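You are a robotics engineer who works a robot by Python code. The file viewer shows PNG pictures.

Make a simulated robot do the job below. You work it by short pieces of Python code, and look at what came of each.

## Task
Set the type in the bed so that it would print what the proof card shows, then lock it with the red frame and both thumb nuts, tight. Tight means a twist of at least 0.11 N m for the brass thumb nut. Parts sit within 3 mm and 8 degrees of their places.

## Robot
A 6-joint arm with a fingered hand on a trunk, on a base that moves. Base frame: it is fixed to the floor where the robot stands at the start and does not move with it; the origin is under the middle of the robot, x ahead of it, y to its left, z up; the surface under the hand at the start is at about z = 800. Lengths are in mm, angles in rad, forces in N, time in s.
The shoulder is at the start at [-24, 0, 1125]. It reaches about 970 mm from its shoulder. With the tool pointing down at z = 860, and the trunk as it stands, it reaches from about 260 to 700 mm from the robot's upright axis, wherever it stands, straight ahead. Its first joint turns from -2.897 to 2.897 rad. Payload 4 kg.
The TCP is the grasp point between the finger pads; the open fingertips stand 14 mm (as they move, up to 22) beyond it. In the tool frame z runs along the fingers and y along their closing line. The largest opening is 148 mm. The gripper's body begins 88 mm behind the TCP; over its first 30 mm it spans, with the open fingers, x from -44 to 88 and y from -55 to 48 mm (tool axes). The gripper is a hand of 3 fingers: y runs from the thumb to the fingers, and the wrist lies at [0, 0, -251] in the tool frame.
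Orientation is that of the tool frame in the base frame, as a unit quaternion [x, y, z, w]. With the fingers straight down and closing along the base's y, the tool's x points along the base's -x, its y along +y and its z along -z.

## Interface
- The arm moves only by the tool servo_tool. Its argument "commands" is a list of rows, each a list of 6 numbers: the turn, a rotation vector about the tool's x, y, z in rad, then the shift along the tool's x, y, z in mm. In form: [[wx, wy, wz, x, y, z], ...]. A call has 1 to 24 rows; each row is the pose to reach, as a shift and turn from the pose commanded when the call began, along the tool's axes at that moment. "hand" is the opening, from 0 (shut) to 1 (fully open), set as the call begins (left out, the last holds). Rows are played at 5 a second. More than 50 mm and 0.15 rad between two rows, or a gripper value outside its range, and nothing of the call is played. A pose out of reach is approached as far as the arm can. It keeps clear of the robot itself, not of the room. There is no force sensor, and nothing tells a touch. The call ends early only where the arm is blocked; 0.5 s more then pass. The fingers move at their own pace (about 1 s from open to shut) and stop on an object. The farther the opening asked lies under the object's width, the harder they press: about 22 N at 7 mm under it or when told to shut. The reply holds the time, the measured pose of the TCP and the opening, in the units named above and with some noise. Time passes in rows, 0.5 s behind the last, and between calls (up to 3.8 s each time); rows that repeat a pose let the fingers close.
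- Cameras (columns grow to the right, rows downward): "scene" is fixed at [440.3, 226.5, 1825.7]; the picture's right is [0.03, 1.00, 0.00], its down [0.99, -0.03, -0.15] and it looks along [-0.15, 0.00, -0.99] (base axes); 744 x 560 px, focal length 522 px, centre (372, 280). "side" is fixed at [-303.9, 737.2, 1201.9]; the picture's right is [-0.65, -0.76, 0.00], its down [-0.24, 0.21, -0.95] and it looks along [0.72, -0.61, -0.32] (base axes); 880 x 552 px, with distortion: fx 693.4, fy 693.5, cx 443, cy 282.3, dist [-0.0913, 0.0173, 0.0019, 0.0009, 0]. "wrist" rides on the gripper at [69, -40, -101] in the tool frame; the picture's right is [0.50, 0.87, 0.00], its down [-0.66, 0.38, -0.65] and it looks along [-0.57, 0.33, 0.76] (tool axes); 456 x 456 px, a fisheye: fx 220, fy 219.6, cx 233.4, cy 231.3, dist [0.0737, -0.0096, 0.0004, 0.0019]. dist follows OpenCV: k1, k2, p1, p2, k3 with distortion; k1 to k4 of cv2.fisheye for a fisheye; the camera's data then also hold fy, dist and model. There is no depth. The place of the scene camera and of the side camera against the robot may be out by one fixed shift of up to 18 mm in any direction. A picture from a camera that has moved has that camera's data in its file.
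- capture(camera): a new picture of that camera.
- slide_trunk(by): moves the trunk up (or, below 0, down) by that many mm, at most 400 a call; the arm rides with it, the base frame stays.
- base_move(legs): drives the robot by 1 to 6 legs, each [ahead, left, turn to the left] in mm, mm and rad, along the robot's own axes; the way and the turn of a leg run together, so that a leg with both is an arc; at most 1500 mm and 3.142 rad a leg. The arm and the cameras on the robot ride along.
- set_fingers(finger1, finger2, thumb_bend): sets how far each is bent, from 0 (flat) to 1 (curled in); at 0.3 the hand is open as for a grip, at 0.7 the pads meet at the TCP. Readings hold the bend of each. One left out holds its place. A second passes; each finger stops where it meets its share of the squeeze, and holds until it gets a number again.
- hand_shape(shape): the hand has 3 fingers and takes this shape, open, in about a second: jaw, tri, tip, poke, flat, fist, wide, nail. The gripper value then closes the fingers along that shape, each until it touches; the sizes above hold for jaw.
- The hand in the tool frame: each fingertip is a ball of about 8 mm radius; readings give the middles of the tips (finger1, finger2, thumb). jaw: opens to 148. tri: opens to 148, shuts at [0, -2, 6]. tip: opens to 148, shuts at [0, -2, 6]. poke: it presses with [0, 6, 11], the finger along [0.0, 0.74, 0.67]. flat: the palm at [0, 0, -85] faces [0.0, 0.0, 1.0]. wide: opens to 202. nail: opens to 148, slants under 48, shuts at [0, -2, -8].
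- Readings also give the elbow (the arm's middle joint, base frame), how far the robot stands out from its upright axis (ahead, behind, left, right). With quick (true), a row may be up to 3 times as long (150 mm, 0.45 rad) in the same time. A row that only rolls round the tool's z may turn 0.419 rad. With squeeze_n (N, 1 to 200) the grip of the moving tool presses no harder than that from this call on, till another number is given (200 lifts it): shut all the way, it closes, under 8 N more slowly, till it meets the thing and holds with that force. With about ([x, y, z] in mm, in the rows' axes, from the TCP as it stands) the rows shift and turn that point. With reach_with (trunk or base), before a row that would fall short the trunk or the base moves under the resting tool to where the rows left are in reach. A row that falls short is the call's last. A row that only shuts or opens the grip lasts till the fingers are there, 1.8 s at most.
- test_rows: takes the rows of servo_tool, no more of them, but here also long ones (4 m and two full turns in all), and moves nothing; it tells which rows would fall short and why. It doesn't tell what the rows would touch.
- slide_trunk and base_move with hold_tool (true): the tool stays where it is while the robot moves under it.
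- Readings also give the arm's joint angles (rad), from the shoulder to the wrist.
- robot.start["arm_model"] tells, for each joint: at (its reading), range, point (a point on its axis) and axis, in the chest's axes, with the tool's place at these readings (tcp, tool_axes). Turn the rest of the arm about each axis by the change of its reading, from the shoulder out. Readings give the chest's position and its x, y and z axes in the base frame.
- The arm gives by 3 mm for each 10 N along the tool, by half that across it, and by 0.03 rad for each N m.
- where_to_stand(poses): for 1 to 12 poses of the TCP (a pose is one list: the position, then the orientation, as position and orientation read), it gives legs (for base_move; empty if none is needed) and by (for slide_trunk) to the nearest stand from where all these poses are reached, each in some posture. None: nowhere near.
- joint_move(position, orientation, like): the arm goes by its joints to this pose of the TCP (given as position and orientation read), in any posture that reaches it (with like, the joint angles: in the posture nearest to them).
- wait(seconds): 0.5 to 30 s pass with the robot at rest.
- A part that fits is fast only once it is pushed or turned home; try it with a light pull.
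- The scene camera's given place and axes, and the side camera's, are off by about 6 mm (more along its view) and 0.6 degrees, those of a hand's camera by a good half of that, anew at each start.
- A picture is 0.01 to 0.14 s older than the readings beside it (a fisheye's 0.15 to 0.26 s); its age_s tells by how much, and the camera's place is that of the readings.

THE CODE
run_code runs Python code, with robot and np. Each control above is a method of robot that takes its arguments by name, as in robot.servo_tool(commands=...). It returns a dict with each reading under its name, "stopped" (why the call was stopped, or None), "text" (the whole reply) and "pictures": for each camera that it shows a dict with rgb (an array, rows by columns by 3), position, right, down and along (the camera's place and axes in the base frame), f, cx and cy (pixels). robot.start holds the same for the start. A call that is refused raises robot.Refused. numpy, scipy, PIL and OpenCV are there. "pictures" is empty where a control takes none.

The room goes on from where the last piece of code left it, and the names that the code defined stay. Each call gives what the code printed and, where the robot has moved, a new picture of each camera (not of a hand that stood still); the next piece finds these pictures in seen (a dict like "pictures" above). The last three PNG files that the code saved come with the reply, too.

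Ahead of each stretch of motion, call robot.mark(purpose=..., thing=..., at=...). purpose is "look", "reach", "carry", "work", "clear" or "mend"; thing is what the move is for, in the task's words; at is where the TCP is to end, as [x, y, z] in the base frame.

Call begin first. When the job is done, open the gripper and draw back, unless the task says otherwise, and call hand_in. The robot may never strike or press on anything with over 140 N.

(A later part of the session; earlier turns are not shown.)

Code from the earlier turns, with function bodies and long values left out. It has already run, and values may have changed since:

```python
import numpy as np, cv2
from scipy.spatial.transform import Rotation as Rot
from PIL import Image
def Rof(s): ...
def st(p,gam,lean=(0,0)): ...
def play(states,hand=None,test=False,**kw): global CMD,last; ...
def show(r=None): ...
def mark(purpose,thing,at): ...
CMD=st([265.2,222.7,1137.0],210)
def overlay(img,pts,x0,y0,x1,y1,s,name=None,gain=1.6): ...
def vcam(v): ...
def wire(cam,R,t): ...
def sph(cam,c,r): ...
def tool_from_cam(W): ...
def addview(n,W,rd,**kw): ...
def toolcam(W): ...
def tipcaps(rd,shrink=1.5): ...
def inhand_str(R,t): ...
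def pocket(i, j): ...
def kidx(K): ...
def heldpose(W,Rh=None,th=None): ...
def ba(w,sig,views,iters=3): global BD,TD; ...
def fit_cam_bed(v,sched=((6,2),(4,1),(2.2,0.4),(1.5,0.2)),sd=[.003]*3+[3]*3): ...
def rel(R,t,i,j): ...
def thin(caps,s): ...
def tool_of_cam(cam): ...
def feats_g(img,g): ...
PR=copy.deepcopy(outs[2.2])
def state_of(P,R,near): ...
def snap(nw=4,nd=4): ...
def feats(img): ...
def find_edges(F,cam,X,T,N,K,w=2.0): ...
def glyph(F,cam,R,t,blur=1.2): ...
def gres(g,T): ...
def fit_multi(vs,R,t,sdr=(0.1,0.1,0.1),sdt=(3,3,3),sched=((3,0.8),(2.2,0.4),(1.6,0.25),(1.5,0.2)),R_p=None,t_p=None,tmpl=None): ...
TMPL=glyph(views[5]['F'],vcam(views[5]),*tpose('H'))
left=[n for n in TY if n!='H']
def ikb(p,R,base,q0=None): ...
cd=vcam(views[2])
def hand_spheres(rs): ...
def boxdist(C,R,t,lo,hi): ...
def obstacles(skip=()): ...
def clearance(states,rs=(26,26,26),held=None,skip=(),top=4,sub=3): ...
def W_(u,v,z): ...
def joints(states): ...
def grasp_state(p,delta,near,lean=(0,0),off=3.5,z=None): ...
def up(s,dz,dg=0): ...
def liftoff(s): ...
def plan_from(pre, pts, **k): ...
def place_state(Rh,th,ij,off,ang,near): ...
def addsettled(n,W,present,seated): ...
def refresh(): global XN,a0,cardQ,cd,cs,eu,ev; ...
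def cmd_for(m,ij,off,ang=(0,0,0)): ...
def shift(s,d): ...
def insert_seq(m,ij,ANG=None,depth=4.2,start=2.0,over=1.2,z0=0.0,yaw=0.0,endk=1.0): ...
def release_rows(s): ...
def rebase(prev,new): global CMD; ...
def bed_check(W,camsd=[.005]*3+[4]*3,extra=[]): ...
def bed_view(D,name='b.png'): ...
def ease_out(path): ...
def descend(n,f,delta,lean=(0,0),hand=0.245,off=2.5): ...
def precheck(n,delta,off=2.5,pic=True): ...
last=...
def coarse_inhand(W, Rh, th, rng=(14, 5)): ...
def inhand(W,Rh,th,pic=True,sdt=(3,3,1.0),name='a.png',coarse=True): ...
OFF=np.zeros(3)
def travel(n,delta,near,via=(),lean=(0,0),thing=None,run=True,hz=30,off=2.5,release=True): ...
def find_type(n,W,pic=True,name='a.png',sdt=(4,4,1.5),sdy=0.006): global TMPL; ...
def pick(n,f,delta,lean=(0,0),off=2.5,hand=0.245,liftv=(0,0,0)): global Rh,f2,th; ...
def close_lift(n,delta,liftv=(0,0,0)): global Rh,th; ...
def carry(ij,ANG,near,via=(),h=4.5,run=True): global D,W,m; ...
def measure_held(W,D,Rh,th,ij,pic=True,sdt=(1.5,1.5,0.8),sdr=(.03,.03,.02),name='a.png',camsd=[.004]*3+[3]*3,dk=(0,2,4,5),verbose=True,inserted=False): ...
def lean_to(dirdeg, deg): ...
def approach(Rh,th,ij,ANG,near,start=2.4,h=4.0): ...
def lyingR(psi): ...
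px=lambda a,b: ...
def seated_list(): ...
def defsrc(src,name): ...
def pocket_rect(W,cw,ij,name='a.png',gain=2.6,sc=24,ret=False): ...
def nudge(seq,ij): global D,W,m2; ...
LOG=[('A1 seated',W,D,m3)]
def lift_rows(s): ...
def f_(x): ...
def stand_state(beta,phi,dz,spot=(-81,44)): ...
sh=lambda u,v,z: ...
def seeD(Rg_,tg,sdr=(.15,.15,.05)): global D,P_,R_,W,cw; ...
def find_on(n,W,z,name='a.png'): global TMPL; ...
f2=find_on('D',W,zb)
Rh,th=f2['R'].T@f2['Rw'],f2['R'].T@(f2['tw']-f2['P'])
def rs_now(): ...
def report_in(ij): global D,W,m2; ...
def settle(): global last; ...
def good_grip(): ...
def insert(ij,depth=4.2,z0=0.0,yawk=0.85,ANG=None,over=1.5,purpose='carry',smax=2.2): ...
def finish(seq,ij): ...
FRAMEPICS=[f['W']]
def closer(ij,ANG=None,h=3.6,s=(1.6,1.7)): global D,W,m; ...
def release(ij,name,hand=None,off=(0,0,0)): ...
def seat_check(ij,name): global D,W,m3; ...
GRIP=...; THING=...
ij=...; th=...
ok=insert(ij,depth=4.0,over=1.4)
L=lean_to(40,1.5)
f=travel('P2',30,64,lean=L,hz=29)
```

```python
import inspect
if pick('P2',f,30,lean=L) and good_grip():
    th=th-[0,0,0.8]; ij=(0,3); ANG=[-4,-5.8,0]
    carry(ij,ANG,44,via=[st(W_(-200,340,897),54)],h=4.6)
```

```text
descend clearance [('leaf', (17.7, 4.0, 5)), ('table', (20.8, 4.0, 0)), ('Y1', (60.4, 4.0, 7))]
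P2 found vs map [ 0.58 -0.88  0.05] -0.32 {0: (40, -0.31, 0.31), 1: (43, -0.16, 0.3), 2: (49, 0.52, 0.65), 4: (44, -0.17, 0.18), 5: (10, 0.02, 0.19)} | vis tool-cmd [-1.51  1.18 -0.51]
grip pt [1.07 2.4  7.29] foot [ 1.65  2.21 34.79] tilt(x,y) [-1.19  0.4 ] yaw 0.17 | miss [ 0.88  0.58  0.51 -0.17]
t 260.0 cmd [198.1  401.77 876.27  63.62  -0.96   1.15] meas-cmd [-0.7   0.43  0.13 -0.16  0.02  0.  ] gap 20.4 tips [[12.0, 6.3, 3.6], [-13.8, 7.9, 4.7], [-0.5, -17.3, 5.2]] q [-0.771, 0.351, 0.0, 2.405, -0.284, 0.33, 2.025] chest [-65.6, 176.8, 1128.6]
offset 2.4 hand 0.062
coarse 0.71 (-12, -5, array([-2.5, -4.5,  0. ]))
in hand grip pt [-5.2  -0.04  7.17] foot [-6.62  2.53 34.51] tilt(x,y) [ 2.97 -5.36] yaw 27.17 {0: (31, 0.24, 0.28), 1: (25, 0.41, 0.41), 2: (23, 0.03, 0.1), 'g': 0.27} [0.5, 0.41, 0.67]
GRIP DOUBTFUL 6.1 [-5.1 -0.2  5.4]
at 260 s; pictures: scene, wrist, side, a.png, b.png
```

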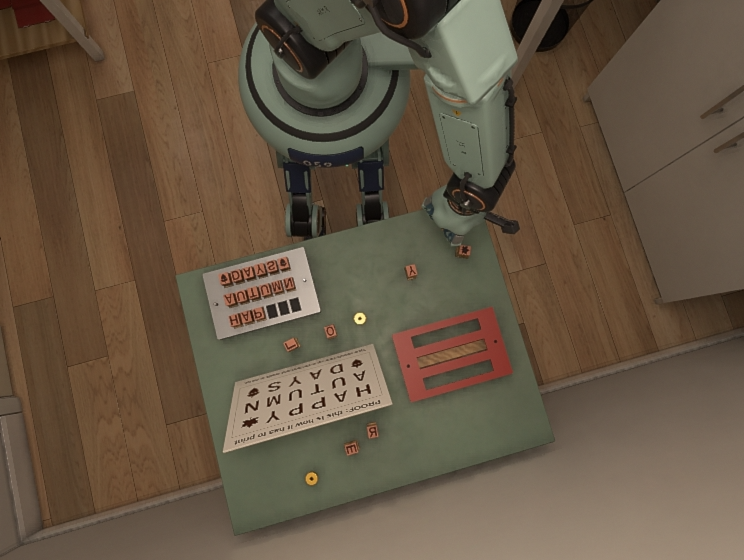

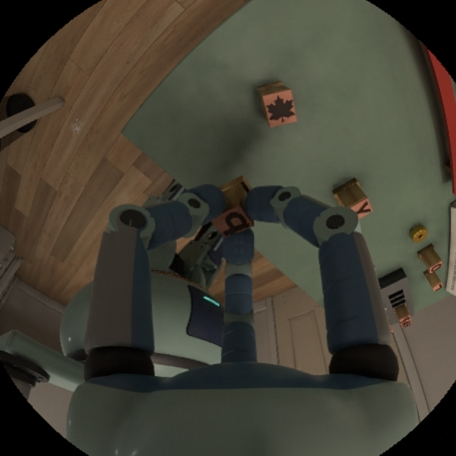

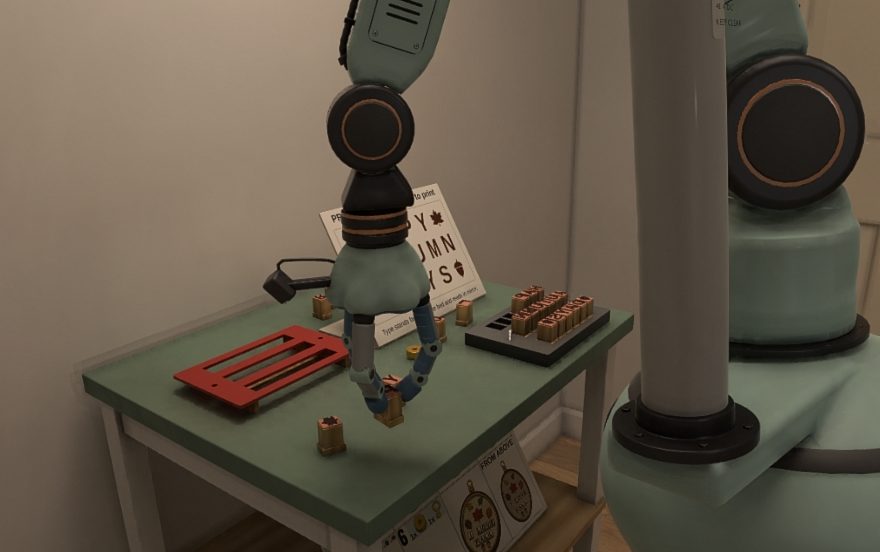

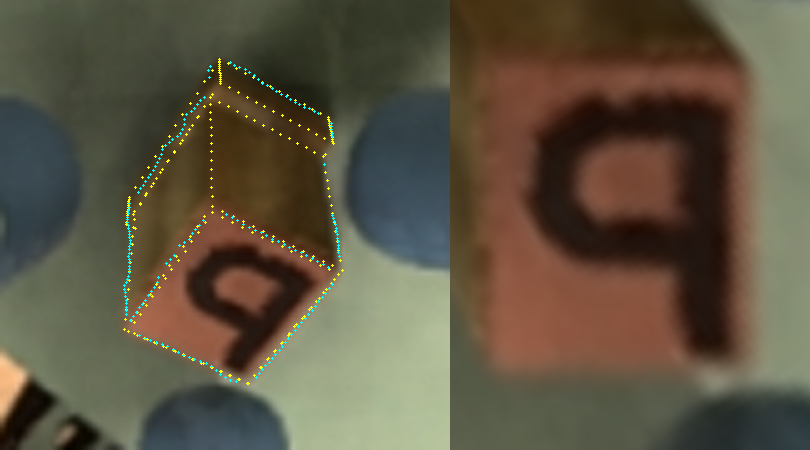

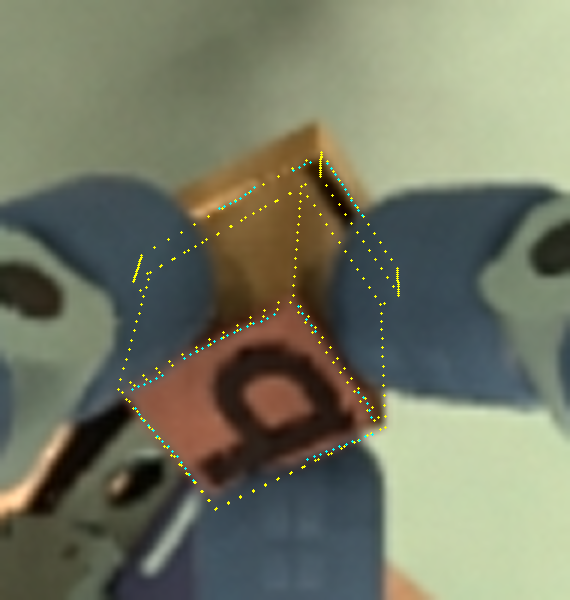

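```python
import glob
W,D=snap(8,10)
tc=toolcam(W); F=feats(W['rgb']); v=dict(F=F,cam=tc,caps=tipcaps(W['rd'],2.5),g='w',kinds=[0,1,2])
print('Rh',np.round(Rh,3),th, 'pre', np.round(f2['R'].T@f2['Rw'],3))
cands=[]
for tx in (-18,-12,-6,0,6,12,18):
    for ty in (-12,-6,0,6,12):
        Q=Rh@Rot.from_rotvec(np.radians([tx,ty,0])).as_matrix(); t0=th+Rh@[0,0,33.3]-Q@[0,0,33.3]
        try:
            R,t,o,s=fit_multi([v],Q,t0,sdt=(3,3,2),sdr=(.12,.12,.12),tmpl=TMPL,sched=((3,0.8),(3,0.8),(2.2,0.4),(1.6,0.25),(1.5,0.2)))
        except Exception as e: continue
        k=o[0]['rep'].get(2,(0,0,9)); cands.append((o[0]['rep']['g']+0.3*k[2]+0.005*(45-k[0]),R,t,o,tx,ty))
cands.sort(key=lambda c:c[0])
for c in cands[:8]: print(round(c[0],3),c[4:],inhand_str(c[1],c[2]),c[3][0]['rep'])
_,R,t,o,_,_=cands[0]
i1=overlay(W['rgb'],[(wire(tc,R,t),(255,255,0)),(o[0]['e'],(0,255,255))],190,155,285,255,6,gain=2.2)
P_,R_=tool_from_cam(W); c=cd.proj(P_+R_@(t+R@[0,0,17])).astype(int)
i2=overlay(D['rgb'],[(wire(cd,R_@R,P_+R_@t)[::2],(255,255,0))],c[0]-37,c[1]-38,c[0]+38,c[1]+37,8,gain=2.2)
Image.fromarray(np.hstack([i1,i2])).save('a.png')
Image.fromarray(np.hstack([overlay(W['rgb'],[],190,155,285,255,6,gain=2.2),overlay(D['rgb'],[],c[0]-37,c[1]-38,c[0]+38,c[1]+37,8,gain=2.2)])).save('b.png')
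print(last['fingertips'])
```

```text
Rh [[-0.45  0.89  0.05]
 [ 0.89  0.46 -0.09]
 [-0.11  0.   -0.99]] [-6.62  2.53 34.51] pre [[-0.    1.   -0.02]
 [ 1.    0.    0.01]
 [ 0.01 -0.02 -1.  ]]
0.236 (6, 6) grip pt [-3.47 -1.18  5.98] foot [-1.66 -1.27 33.42] tilt(x,y) [-3.77  0.18] yaw 28.86 {0: (23, -0.19, 0.24), 1: (26, -0.05, 0.1), 2: (44, -0.03, 0.07), 'g': 0.21}
0.236 (6, 12) grip pt [-3.43 -1.2   5.91] foot [-1.63 -1.29 33.35] tilt(x,y) [-3.75  0.18] yaw 28.88 {0: (23, -0.18, 0.23), 1: (26, -0.04, 0.11), 2: (44, -0.03, 0.07), 'g': 0.21}
0.245 (0, 6) grip pt [-4.74 -0.89  7.35] foot [-4.2  -2.09 34.82] tilt(x,y) [-1.14  2.5 ] yaw 30.49 {0: (23, -0.46, 0.46), 1: (22, 0.31, 0.42), 2: (42, -0.05, 0.1), 'g': 0.2}
0.245 (0, 12) grip pt [-4.59 -0.98  7.1 ] foot [-4.09 -2.16 34.57] tilt(x,y) [-1.03  2.45] yaw 30.58 {0: (23, -0.42, 0.44), 1: (23, 0.34, 0.46), 2: (42, -0.03, 0.1), 'g': 0.2}
0.301 (12, 6) grip pt [-3.34 -1.22  5.83] foot [-1.44 -1.21 33.26] tilt(x,y) [-3.96 -0.04] yaw 28.89 {0: (23, -0.19, 0.22), 1: (31, -0.02, 0.07), 2: (34, -0.06, 0.12), 'g': 0.21}
0.304 (-18, 6) grip pt [-6.15 -0.67  8.66] foot [-7.43 -3.33 36.  ] tilt(x,y) [2.67 5.54] yaw 31.93 {0: (31, -0.45, 0.45), 1: (20, 0.74, 0.78), 2: (35, -0.04, 0.08), 'g': 0.23}
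0.307 (-12, 6) grip pt [-6.1  -0.7   8.58] foot [-7.39 -3.33 35.92] tilt(x,y) [2.7  5.48] yaw 31.88 {0: (31, -0.43, 0.43), 1: (20, 0.76, 0.79), 2: (35, -0.02, 0.09), 'g': 0.23}
0.307 (-12, 12) grip pt [-6.14 -0.67  8.65] foot [-7.42 -3.32 35.99] tilt(x,y) [2.66 5.52] yaw 31.91 {0: (31, -0.46, 0.46), 1: (20, 0.74, 0.76), 2: (35, -0.03, 0.09), 'g': 0.23}
[[12.0, 6.3, 3.6], [-13.8, 7.9, 4.7], [-0.5, -17.3, 5.2]]
at 260 s; pictures: a.png, b.png
```

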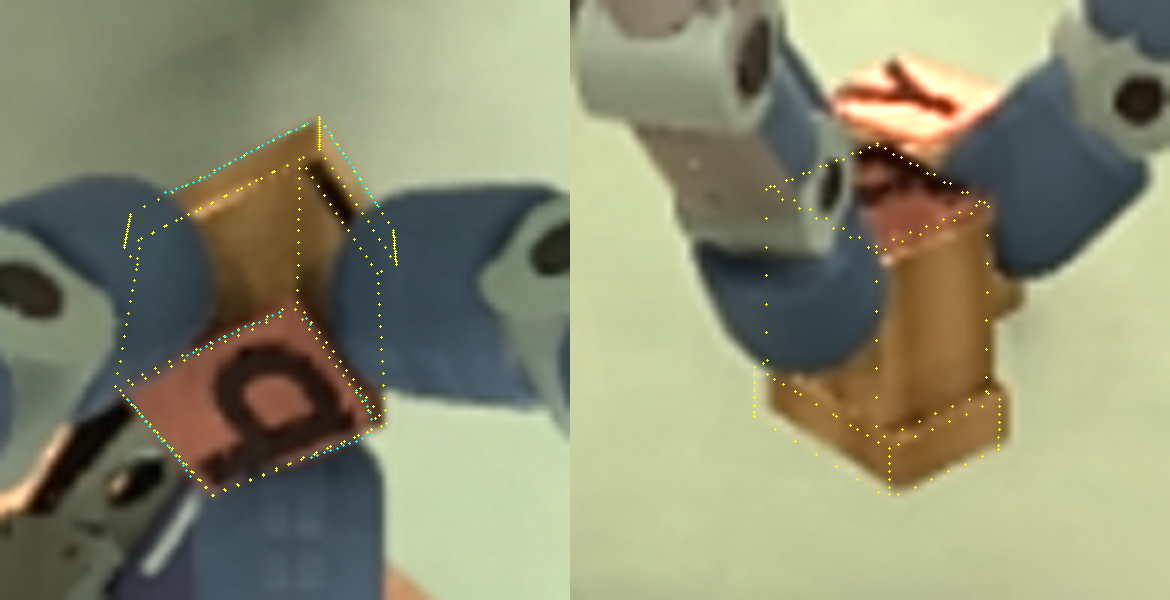

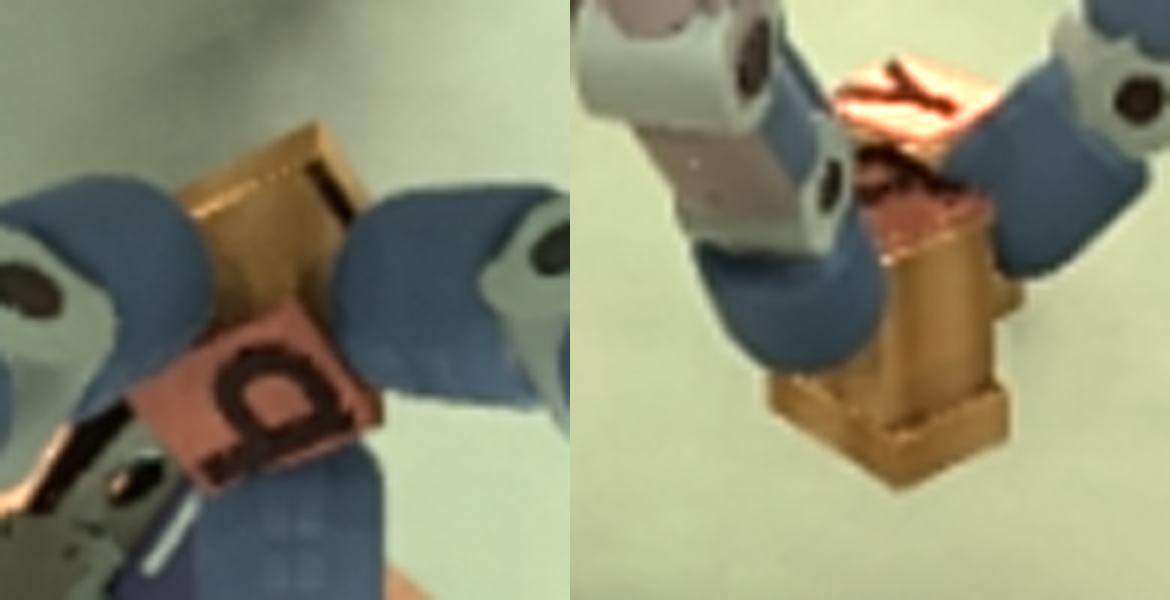

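```python
Rh,th=R,t
for ij_,W_l,D_l,m_ in LOG:
    tp=np.array(W_l['rd']['fingertips']); c=m_['th']+m_['Rh']@[0,0,29.3]
    print(ij_,'r',np.round(np.hypot(tp[:,0],tp[:,1]),1),'yaw',round(np.degrees(np.arctan2(m_['Rh'][1,1],m_['Rh'][0,1])),1),'c',np.round(c,1),'tips in type',np.round((tp-m_['th'])@m_['Rh'],1).tolist())
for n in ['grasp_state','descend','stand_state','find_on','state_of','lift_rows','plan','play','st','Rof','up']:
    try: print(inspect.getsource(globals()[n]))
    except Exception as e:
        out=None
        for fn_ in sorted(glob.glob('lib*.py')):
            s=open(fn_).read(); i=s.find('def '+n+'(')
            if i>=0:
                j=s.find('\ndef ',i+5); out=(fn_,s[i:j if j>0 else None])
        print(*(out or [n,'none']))
```

```text
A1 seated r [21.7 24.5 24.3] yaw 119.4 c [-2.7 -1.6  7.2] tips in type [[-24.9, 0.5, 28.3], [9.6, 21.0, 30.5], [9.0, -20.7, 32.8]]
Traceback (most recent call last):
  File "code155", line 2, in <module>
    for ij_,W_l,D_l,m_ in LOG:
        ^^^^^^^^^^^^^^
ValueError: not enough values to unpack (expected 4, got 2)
at 260 s; pictures: none, as the robot has not moved
```

```python
for e_ in LOG:
    if len(e_)!=4: continue
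    ij_,W_l,D_l,m_=e_
    tp=np.array(W_l['rd']['fingertips']); c=m_['th']+m_['Rh']@[0,0,29.3]
    print(ij_,'r',np.round(np.hypot(tp[:,0],tp[:,1]),1),'yaw',round(np.degrees(np.arctan2(m_['Rh'][1,1],m_['Rh'][0,1])),1),'c',np.round(c,1),'tips in type',np.round((tp-m_['th'])@m_['Rh'],1).tolist())
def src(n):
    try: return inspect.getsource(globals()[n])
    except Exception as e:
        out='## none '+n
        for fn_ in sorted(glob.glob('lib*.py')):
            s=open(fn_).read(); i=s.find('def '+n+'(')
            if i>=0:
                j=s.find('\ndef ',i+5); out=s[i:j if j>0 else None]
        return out
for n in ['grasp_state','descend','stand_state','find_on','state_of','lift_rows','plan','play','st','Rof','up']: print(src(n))
```

```text
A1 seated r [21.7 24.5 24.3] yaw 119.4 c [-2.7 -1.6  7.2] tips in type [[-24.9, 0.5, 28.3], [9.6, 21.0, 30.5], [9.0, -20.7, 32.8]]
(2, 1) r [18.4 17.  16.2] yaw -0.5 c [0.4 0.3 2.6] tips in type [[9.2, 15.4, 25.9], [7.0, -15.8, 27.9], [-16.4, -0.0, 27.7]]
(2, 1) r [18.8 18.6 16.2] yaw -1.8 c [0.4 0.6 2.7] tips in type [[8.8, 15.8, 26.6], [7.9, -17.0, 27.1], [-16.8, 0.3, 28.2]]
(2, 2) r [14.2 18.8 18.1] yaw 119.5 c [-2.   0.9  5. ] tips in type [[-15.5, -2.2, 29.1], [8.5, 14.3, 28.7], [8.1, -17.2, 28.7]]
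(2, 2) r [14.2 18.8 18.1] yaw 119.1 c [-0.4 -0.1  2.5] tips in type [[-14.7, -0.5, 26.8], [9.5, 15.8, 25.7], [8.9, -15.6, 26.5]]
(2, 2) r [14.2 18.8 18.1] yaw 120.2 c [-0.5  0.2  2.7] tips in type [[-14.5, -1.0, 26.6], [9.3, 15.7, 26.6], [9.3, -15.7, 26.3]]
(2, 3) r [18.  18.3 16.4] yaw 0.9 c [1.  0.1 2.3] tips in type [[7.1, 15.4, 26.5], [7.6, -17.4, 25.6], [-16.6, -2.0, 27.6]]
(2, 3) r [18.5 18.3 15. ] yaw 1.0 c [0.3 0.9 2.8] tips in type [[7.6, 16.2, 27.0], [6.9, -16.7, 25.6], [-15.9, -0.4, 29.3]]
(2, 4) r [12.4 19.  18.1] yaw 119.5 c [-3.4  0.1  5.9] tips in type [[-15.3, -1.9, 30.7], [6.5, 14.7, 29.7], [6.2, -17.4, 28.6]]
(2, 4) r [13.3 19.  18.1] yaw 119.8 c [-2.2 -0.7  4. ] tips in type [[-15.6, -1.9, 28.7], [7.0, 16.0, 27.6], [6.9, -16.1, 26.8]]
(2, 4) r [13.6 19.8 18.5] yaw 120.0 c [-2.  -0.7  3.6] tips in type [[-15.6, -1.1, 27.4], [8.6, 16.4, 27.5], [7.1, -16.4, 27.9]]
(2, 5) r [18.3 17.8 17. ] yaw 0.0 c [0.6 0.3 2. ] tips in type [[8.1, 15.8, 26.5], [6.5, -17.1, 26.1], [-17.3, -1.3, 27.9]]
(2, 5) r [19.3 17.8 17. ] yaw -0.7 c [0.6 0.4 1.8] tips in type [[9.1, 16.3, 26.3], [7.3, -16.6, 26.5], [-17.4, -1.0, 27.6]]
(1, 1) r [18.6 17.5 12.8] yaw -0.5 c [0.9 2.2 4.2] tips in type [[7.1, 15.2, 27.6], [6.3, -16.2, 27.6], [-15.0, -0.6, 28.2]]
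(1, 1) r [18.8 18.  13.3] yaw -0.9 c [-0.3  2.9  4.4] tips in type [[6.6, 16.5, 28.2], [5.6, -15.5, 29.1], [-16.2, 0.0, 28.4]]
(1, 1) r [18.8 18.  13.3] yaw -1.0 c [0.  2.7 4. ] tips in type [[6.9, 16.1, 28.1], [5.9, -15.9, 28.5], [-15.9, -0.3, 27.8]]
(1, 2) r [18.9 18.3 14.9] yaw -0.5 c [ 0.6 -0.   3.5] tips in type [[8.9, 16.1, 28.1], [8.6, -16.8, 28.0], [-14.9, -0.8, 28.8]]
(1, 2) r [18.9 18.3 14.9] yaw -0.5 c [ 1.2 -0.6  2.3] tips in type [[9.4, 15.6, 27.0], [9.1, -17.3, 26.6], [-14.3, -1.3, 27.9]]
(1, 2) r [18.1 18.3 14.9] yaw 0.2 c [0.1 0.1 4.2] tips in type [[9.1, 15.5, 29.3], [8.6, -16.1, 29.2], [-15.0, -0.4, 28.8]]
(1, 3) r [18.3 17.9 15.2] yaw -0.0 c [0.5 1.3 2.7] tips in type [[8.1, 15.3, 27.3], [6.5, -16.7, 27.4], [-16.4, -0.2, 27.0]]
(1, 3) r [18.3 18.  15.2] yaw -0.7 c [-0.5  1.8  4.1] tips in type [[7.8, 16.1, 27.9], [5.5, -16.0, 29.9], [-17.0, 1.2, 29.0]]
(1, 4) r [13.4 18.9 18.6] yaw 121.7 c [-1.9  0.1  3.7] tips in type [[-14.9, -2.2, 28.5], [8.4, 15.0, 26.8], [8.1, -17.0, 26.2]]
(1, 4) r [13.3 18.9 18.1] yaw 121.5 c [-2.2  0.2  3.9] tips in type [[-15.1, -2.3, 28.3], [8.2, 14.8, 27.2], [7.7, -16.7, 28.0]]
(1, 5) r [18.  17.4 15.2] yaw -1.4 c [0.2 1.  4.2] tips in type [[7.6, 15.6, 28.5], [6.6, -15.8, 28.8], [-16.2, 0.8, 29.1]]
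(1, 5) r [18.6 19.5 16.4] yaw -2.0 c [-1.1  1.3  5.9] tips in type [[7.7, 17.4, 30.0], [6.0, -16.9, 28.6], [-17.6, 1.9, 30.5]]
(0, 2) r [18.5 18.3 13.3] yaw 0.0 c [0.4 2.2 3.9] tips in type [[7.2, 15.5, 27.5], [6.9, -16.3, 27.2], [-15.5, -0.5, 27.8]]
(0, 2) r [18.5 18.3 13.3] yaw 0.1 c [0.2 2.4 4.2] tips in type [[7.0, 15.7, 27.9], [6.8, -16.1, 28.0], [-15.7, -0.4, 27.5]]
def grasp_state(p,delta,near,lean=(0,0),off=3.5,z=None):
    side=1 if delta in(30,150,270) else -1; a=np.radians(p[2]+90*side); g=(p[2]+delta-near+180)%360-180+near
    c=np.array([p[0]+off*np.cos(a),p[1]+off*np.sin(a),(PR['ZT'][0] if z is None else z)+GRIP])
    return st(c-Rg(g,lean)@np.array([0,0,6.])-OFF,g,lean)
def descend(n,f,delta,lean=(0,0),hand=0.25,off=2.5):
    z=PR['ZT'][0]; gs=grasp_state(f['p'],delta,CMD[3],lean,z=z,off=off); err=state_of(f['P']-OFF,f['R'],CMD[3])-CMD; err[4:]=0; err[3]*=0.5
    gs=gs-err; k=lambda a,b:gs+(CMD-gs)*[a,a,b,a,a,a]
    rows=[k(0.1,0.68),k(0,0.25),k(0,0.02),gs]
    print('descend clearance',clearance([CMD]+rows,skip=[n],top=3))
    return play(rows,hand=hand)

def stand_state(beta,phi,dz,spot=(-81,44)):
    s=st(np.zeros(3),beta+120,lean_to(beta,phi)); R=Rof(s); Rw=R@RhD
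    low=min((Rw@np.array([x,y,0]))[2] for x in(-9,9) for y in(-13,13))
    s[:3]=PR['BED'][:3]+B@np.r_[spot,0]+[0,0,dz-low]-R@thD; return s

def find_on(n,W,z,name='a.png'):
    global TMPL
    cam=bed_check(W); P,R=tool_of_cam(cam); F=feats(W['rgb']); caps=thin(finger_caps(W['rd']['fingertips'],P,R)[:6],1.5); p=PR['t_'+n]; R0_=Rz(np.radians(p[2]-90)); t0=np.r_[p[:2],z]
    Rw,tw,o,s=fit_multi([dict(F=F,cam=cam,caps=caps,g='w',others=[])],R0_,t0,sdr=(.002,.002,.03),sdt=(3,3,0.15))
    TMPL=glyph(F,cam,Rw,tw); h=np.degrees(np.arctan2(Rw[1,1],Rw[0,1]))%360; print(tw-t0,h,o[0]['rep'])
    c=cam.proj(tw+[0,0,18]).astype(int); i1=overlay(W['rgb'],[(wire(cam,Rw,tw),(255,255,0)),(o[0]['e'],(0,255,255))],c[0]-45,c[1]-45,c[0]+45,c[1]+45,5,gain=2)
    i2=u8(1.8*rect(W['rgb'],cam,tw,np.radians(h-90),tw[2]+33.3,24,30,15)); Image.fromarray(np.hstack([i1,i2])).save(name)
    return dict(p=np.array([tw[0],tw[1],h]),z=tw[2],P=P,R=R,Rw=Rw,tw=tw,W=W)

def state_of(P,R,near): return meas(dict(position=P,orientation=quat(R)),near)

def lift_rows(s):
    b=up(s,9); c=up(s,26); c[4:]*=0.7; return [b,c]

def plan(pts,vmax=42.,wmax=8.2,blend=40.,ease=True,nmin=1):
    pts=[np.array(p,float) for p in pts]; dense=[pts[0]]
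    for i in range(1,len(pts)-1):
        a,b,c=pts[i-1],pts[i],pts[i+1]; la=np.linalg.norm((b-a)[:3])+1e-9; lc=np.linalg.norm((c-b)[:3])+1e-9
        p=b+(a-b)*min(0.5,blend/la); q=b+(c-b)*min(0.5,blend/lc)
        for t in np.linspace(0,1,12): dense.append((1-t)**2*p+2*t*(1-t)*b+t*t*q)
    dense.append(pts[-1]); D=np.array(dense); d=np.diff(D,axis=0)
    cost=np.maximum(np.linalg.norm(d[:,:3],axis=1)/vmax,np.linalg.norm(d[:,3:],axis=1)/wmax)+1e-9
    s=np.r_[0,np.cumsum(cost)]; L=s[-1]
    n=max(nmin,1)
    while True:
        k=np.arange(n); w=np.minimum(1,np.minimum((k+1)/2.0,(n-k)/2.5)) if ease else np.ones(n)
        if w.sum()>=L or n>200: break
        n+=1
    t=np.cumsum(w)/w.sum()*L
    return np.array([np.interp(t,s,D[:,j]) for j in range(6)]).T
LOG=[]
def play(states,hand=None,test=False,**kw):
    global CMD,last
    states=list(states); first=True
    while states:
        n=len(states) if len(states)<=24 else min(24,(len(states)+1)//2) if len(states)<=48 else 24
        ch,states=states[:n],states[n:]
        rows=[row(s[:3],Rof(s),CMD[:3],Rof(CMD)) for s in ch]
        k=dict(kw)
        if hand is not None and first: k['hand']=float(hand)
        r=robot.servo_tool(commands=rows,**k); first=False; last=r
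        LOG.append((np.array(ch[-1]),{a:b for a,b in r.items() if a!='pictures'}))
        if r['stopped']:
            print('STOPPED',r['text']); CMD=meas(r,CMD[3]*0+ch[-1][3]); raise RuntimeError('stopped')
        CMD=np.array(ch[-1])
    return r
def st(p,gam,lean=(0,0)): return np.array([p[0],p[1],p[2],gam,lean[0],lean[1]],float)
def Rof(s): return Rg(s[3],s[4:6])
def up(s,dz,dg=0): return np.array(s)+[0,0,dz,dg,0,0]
at 260 s; pictures: none, as the robot has not moved
```

```python
P_,R_=tool_from_cam(W); Rw=Rof(CMD)@Rh; tw=CMD[:3]+OFF+Rof(CMD)@th
z=Rw[:,2]; ax=np.cross(z,[0,0,1.]); dR=Rot.from_rotvec(0.7*ax).as_matrix(); print('tilt',np.degrees(np.linalg.norm(ax)),'OFF',OFF)
Rn=dR@Rof(CMD); tw_n=np.r_[tw[:2],PR['ZT'][0]-0.2]; s=state_of(tw_n-Rn@th-OFF,Rn,CMD[3]); print(s,joints([CMD,s]))
hn=np.degrees(np.arctan2((Rn@Rh)[1,1],(Rn@Rh)[0,1])); pn=np.array([tw_n[0],tw_n[1],hn]); print(pn,PR['t_P2'])
gs=grasp_state(pn,30,CMD[3]-29,L,off=3.4); print(gs,joints([s,gs]),clearance([s,(s+gs)/2,gs],(28,)*3,skip=['P2'],top=3))
```

```text
tilt 2.279491102802601 OFF [0. 0. 0.]
[198.86 402.29 833.6   63.63  -1.86   2.47] j4 2.37..2.41 j5 -0.34..-0.28 j6 0.25..0.33 j7 2.02..2.07 err 0.0
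[195.34 401.35   4.82] [197.61 401.87  33.58]
[195.18 404.84 835.82  34.82  -0.96   1.15] j4 2.37..2.40 j5 -0.43..-0.34 j6 0.22..0.25 j7 2.07..2.67 err 0.0 [('leaf', (15.3, 0.0, 5)), ('table', (17.8, 0.0, 0)), ('Y1', (48.1, 2.0, 8))]
at 260 s; pictures: none, as the robot has not moved
```

```python
s[2]=834.3; c0=CMD.copy(); k=lambda a,b:s+(c0-s)*[a,a,b,a,a,a]
mark('mend',THING,s); play([k(0.5,0.62),k(0.1,0.24),k(0,0.05),s])
play([s],hand=0.27)
k2=lambda a,b:s+(gs-s)*[b,b,b,a,b,b]
play([k2(0.2,0.5),k2(0.47,0.9),k2(0.75,1),k2(0.95,1),gs]); settle(); show()
PR['t_P2']=pn.copy(); left.append('P2') if isinstance(left,list) else left.add('P2')
W,_=snap(5,0); f=find_type('P2',W,sdt=(4,4,0.3),sdy=0.05); print(f['p'])
Rh,th=f['R'].T@f['Rw'],f['R'].T@(f['tw']-f['P']); print(inhand_str(Rh,th), th+Rh@[0,0,GRIP])
```

```text
t 264.2 cmd [195.18 404.84 835.82  34.82  -0.96   1.15] meas-cmd [ 0.42  0.16 -1.22 -0.12  0.13 -0.27] gap 39.9 tips [[24.1, 14.8, 5.5], [-24.0, 13.3, 6.0], [0.0, -28.2, 5.8]] q [-0.771, 0.475, 0.0, 2.403, -0.449, 0.211, 2.695] chest [-65.6, 176.8, 1128.6]
P2 found vs map [-2.88  0.85 -0.01] -3.97 {0: (35, -0.22, 0.24), 1: (43, -0.02, 0.24), 2: (52, 0.26, 0.34), 4: (59, -0.12, 0.16), 5: (10, -0.06, 0.16)} | vis tool-cmd [ 0.92  1.46 -0.54]
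[192.46 402.2    0.85]
grip pt [-3.82  3.67  7.37] foot [-3.37  3.35 34.87] tilt(x,y) [-0.92  0.67] yaw 3.83 [-3.85  3.69  5.57]
at 264 s; pictures: scene, wrist, side, a.png
```

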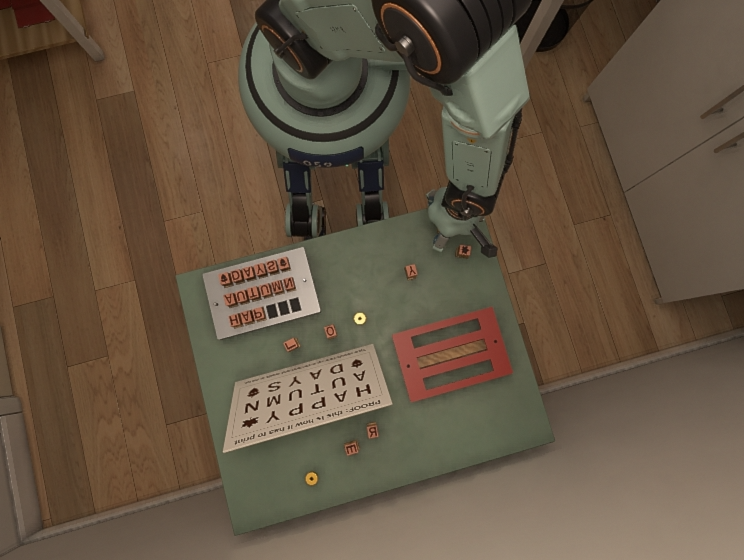

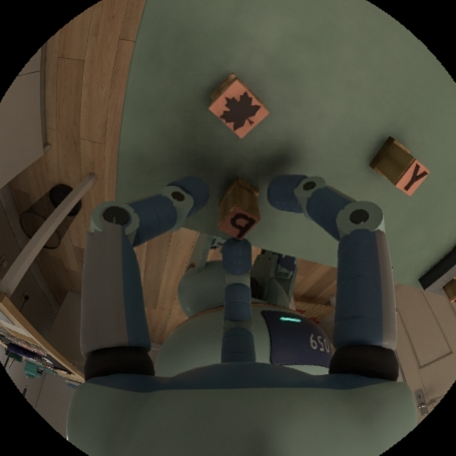

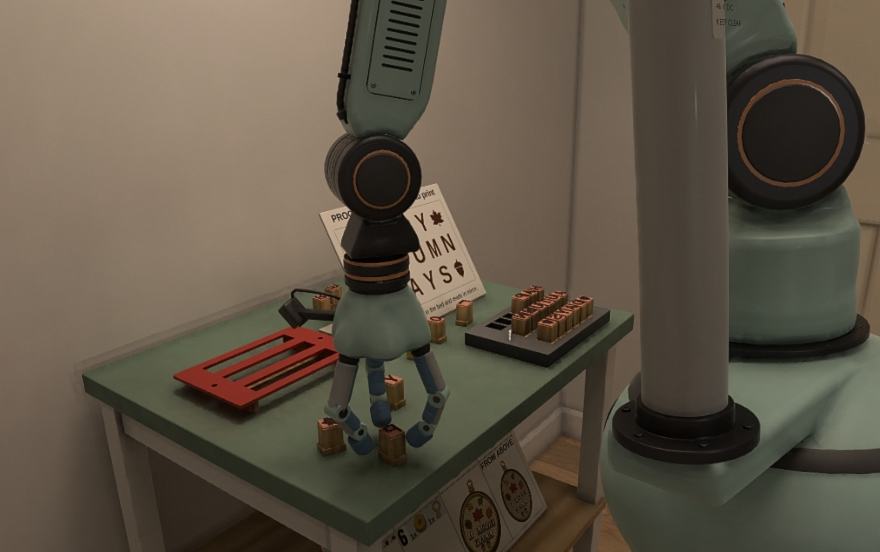

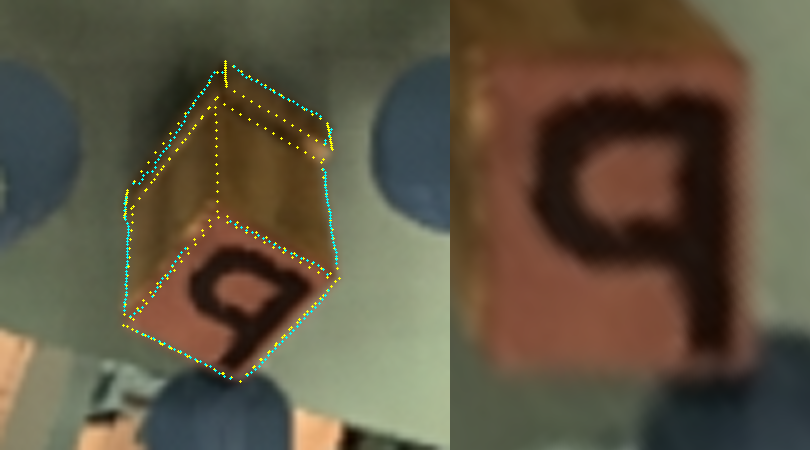

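```python
PR['t_P2']=f['p'].copy()
gs=grasp_state(f['p'],30,CMD[3],L,z=PR['ZT'][0],off=3.4); err=state_of(f['P']-OFF,f['R'],CMD[3])-CMD; err[4:]=0; err[3]*=0.5; g2=gs-err; print(g2-CMD)
play([CMD+(g2-CMD)*0.8,g2],hand=0.225); settle()
f2,Rh,th,d=precheck('P2',30,3.4); c=th+Rh@[0,0,GRIP]; print(c,last['fingertips'])
if abs(c[0])<1.0 and 2.6<c[1]<4.3 and abs(d[3])<2:
    close_lift('P2',30); good_grip()
```

```text
[-3.57 -0.6   0.54 -3.9   0.    0.  ]
P2 found vs map [-0.84 -0.19 -0.27] -0.01 {0: (25, -0.12, 0.19), 1: (43, 0.12, 0.18), 2: (52, 0.3, 0.39), 4: (30, -0.4, 0.43), 5: (6, 0.15, 0.15)} | vis tool-cmd [ 0.64  1.44 -0.68]
grip pt [-0.49  3.54  7.99] foot [-0.02  3.21 35.48] tilt(x,y) [-0.98  0.68] yaw -0.02 | miss [-0.55 -0.17 -0.13  0.03]
[-0.52  3.56  6.19] [[20.3, 12.2, 6.6], [-21.6, 12.2, 6.1], [0.0, -23.5, 6.2]]
t 267.8 cmd [191.6  404.24 876.46  30.92  -0.96   1.15] meas-cmd [-0.6   0.06  0.54 -0.23  0.16 -0.12] gap 22.0 tips [[15.8, 8.1, 4.9], [-15.9, 8.3, 5.1], [0.2, -15.2, 4.2]] q [-0.787, 0.342, 0.0, 2.421, -0.293, 0.318, 2.62] chest [-65.6, 176.8, 1128.6]
offset 3.6 hand 0.047
coarse 0.96 (6, 0, array([-2. ,  0.5,  0. ]))
in hand grip pt [-0.19  1.42  6.22] foot [ 0.63 -0.11 33.66] tilt(x,y) [-1.7   3.18] yaw -1.77 {0: (28, -0.26, 0.26), 1: (24, 0.44, 0.45), 2: (44, -0.02, 0.07), 'g': 0.19} [0.22, 0.22, 0.22]
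grip ok 3.6 [-0.2  1.5  4.4]
at 268 s; pictures: scene, wrist, side, a.png, b.png
```

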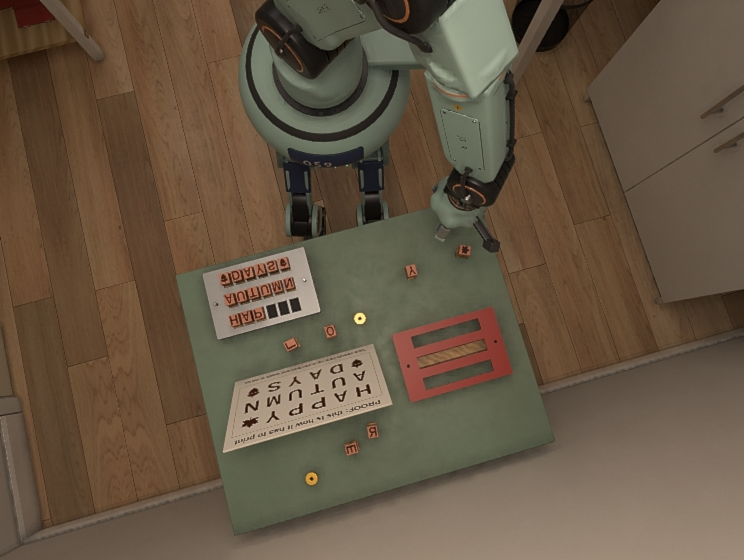

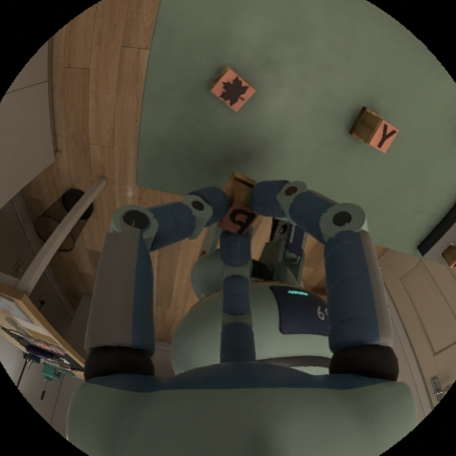

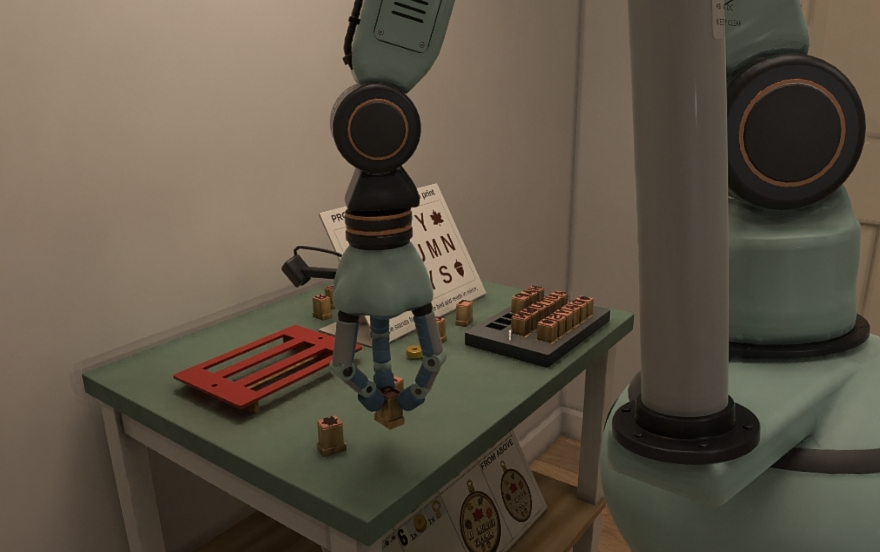

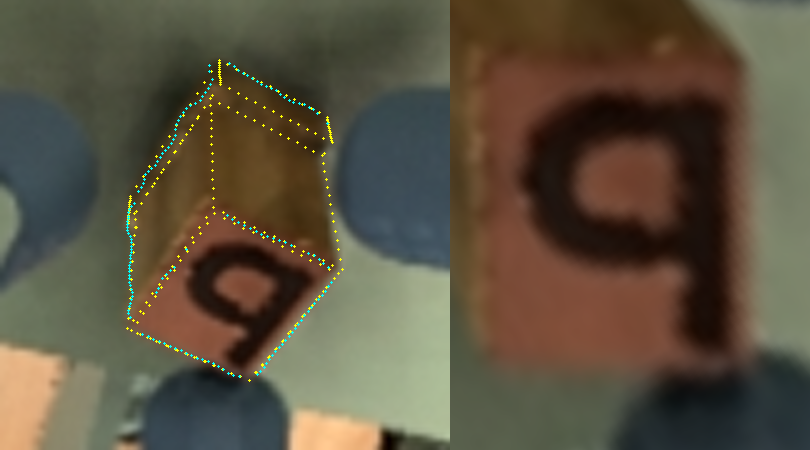

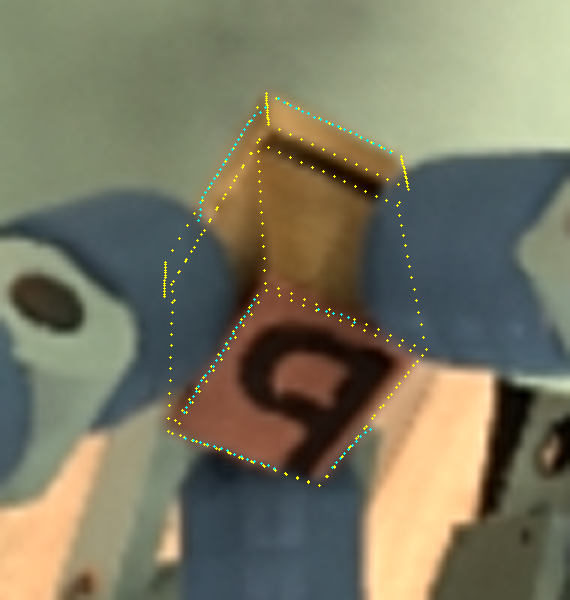

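```python
th=th-[0,0,0.8]; ij=(0,3); ANG=[-4,-5.8,0]
carry(ij,ANG,44,via=[st(W_(-200,340,897),38)],h=4.6)
```

```text
14 [('(0, 2)', (1.7, 13.0, 0)), ('(1, 3)', (7.2, 13.0, 20)), ('(1, 2)', (8.7, 13.0, 20)), ('(1, 4)', (13.2, 9.3, 64))] j4 2.16..2.44 j5 -0.39..-0.14 j6 0.32..0.50 j7 1.51..2.53 err 0.0 | inserted [('(0, 2)', (1.9, 0.0, 19)), ('(1, 3)', (2.8, 0.0, 22)), ('(1, 2)', (4.3, 0.0, 22))] open [('(1, 3)', (0.3, 0.0, 20)), ('(1, 2)', (1.5, 0.0, 21))]
t 271.3 cmd [351.15  73.01 857.91  42.27 -10.07   3.46] meas-cmd [-1.45 -1.01  0.59 -0.28  0.02 -0.01] gap 22.4 tips [[15.8, 8.1, 4.9], [-15.9, 8.3, 5.1], [0.2, -15.2, 4.2]] q [0.15, 0.468, 0.0, 2.164, -0.387, 0.44, 1.566] chest [-65.6, 176.8, 1128.6]
bedfit n 224 mad 0.07 sd [0.29 0.44 0.2 ] vis-cmd [-1.45  0.91  1.52] | rel [ 0.18 -3.48  6.19] ang [-4.87 -6.17 -2.42] sd [0.11 0.13 0.22]
    grip pt [0.39 1.49 5.36] foot [ 0.69  0.05 32.82] tilt(x,y) [-0.64  2.99] yaw 0.29 [{0: (28, -0.36, 0.52), 2: (1, -0.52, 0.52), 6: (3, -0.32, 0.32), 7: (39, 0.03, 0.1), 'g': 0.2}, {4: (3, -0.01, 0.04), 5: (3, 0.17, 0.17), 7: (4, 0.13, 0.13)}]
at 271 s; pictures: scene, wrist, side, a.png
```

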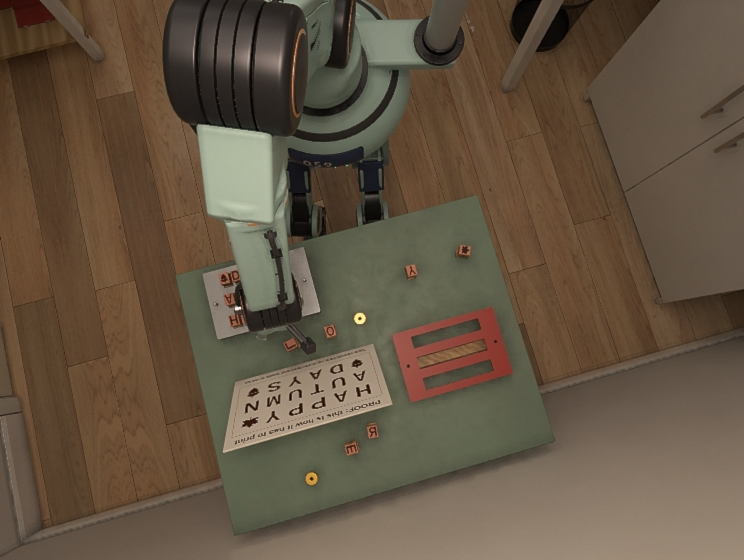

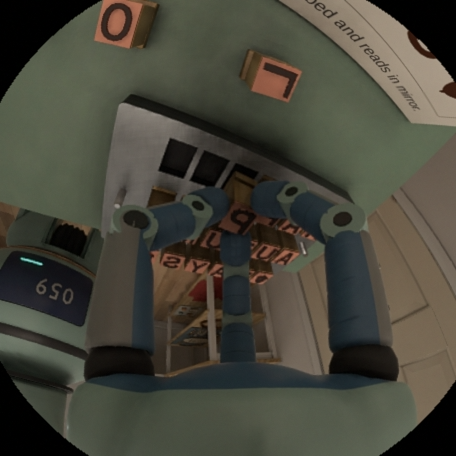

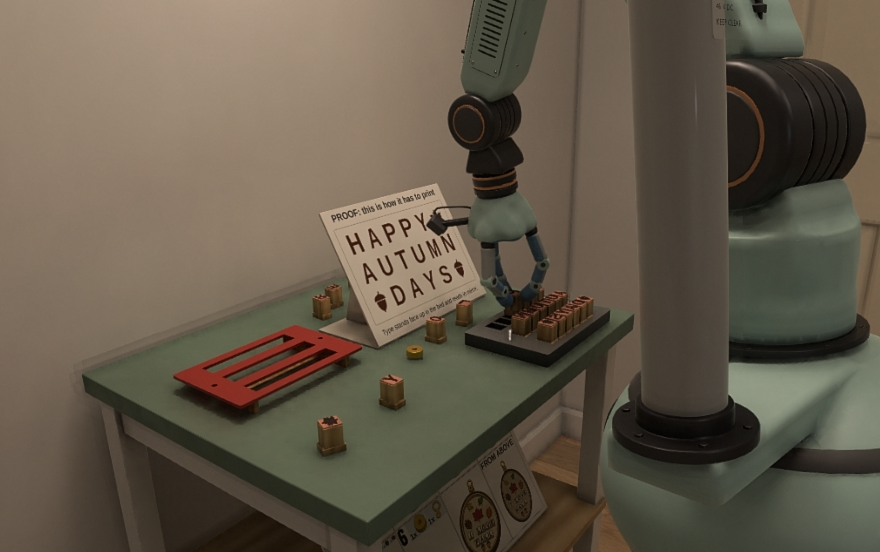

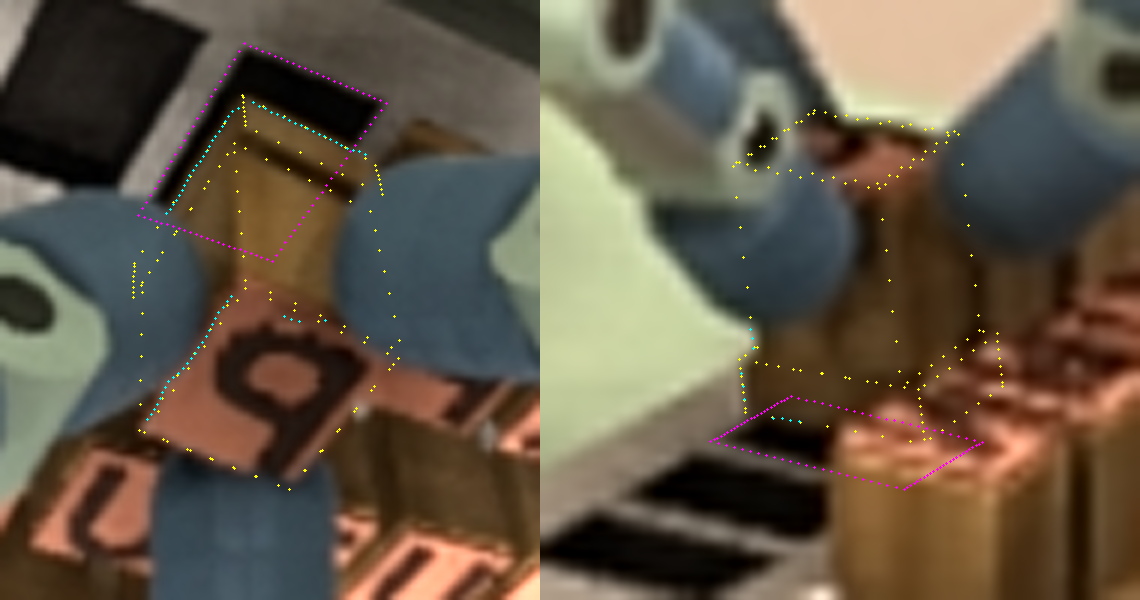

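```python
ok=insert(ij,depth=4.0,over=1.4)
if ok: release(ij,'P',off=(0.8,-0.2,1.0))
```

```text
j4 2.15..2.16 j5 -0.41..-0.40 j6 0.42..0.43 j7 1.55..1.56 err 0.0
t 274.1 cmd [354.48  74.27 847.72  44.33 -10.13   3.22] meas-cmd [-1.38 -0.07  1.38 -0.25 -0.07 -0.2 ] gap 21.5 tips [[15.8, 8.1, 4.9], [-14.6, 7.9, 5.0], [-0.2, -15.4, 3.2]] q [0.145, 0.497, 0.0, 2.155, -0.412, 0.417, 1.564] chest [-65.6, 176.8, 1128.6]
bedfit n 166 mad 0.09 sd [0.25 0.4  0.17] vis-cmd [-0.71  1.31  1.38] | rel [ 0.08  0.84 -4.71] ang [-4.79 -6.45  0.62] sd [0.62 0.51 0.44]
    grip pt [0.22 1.7  6.  ] foot [ 0.54  0.37 33.46] tilt(x,y) [-0.66  2.76] yaw -0.71 [{0: (33, -0.38, 0.38), 'g': 0.15}, {4: (4, 0.12, 0.16)}]
depth 4.7 rigid-hand estimate [-0.3  1.1 -4.1] arm pushed up by -0.1 slip [-0.2  0.3  0.6]
t 275.4 cmd [354.48  73.45 848.72  44.33 -10.13   3.22] meas-cmd [-0.98 -1.15  0.98 -0.25 -0.07 -0.2 ] gap 32.7 tips [[21.2, 11.5, 6.0], [-20.6, 12.7, 5.8], [0.7, -23.8, 6.3]] q [0.147, 0.496, 0.0, 2.155, -0.41, 0.419, 1.559] chest [-65.6, 176.8, 1128.6]
bed n 152 0.1 vis-FK [0.02 0.6  0.99] [-0.21 -0.03  0.05] vis-cmd [-0.79  1.1   1.26 -0.31 -0.18 -0.18]
bedfit n 139 mad 0.09 sd [0.32 0.46 0.23] vis-cmd [-0.77  1.08  1.28] | rel [ 0.35  0.84 -7.88] ang [ 0.83  0.03 -1.12] sd [0.86 1.04 0.82]
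    grip pt [-1.75  3.41 10.34] foot [ 1.24 -1.01 37.31] tilt(x,y) [-6.22  9.21] yaw 1.63 [{0: (43, -0.53, 0.53), 'g': 0.18}, {}]
seated [ 0.35  0.84 -7.88] finger gap across [25.8, 26.3, 24.8]
at 275 s; pictures: scene, wrist, side, b.png, c.png
```

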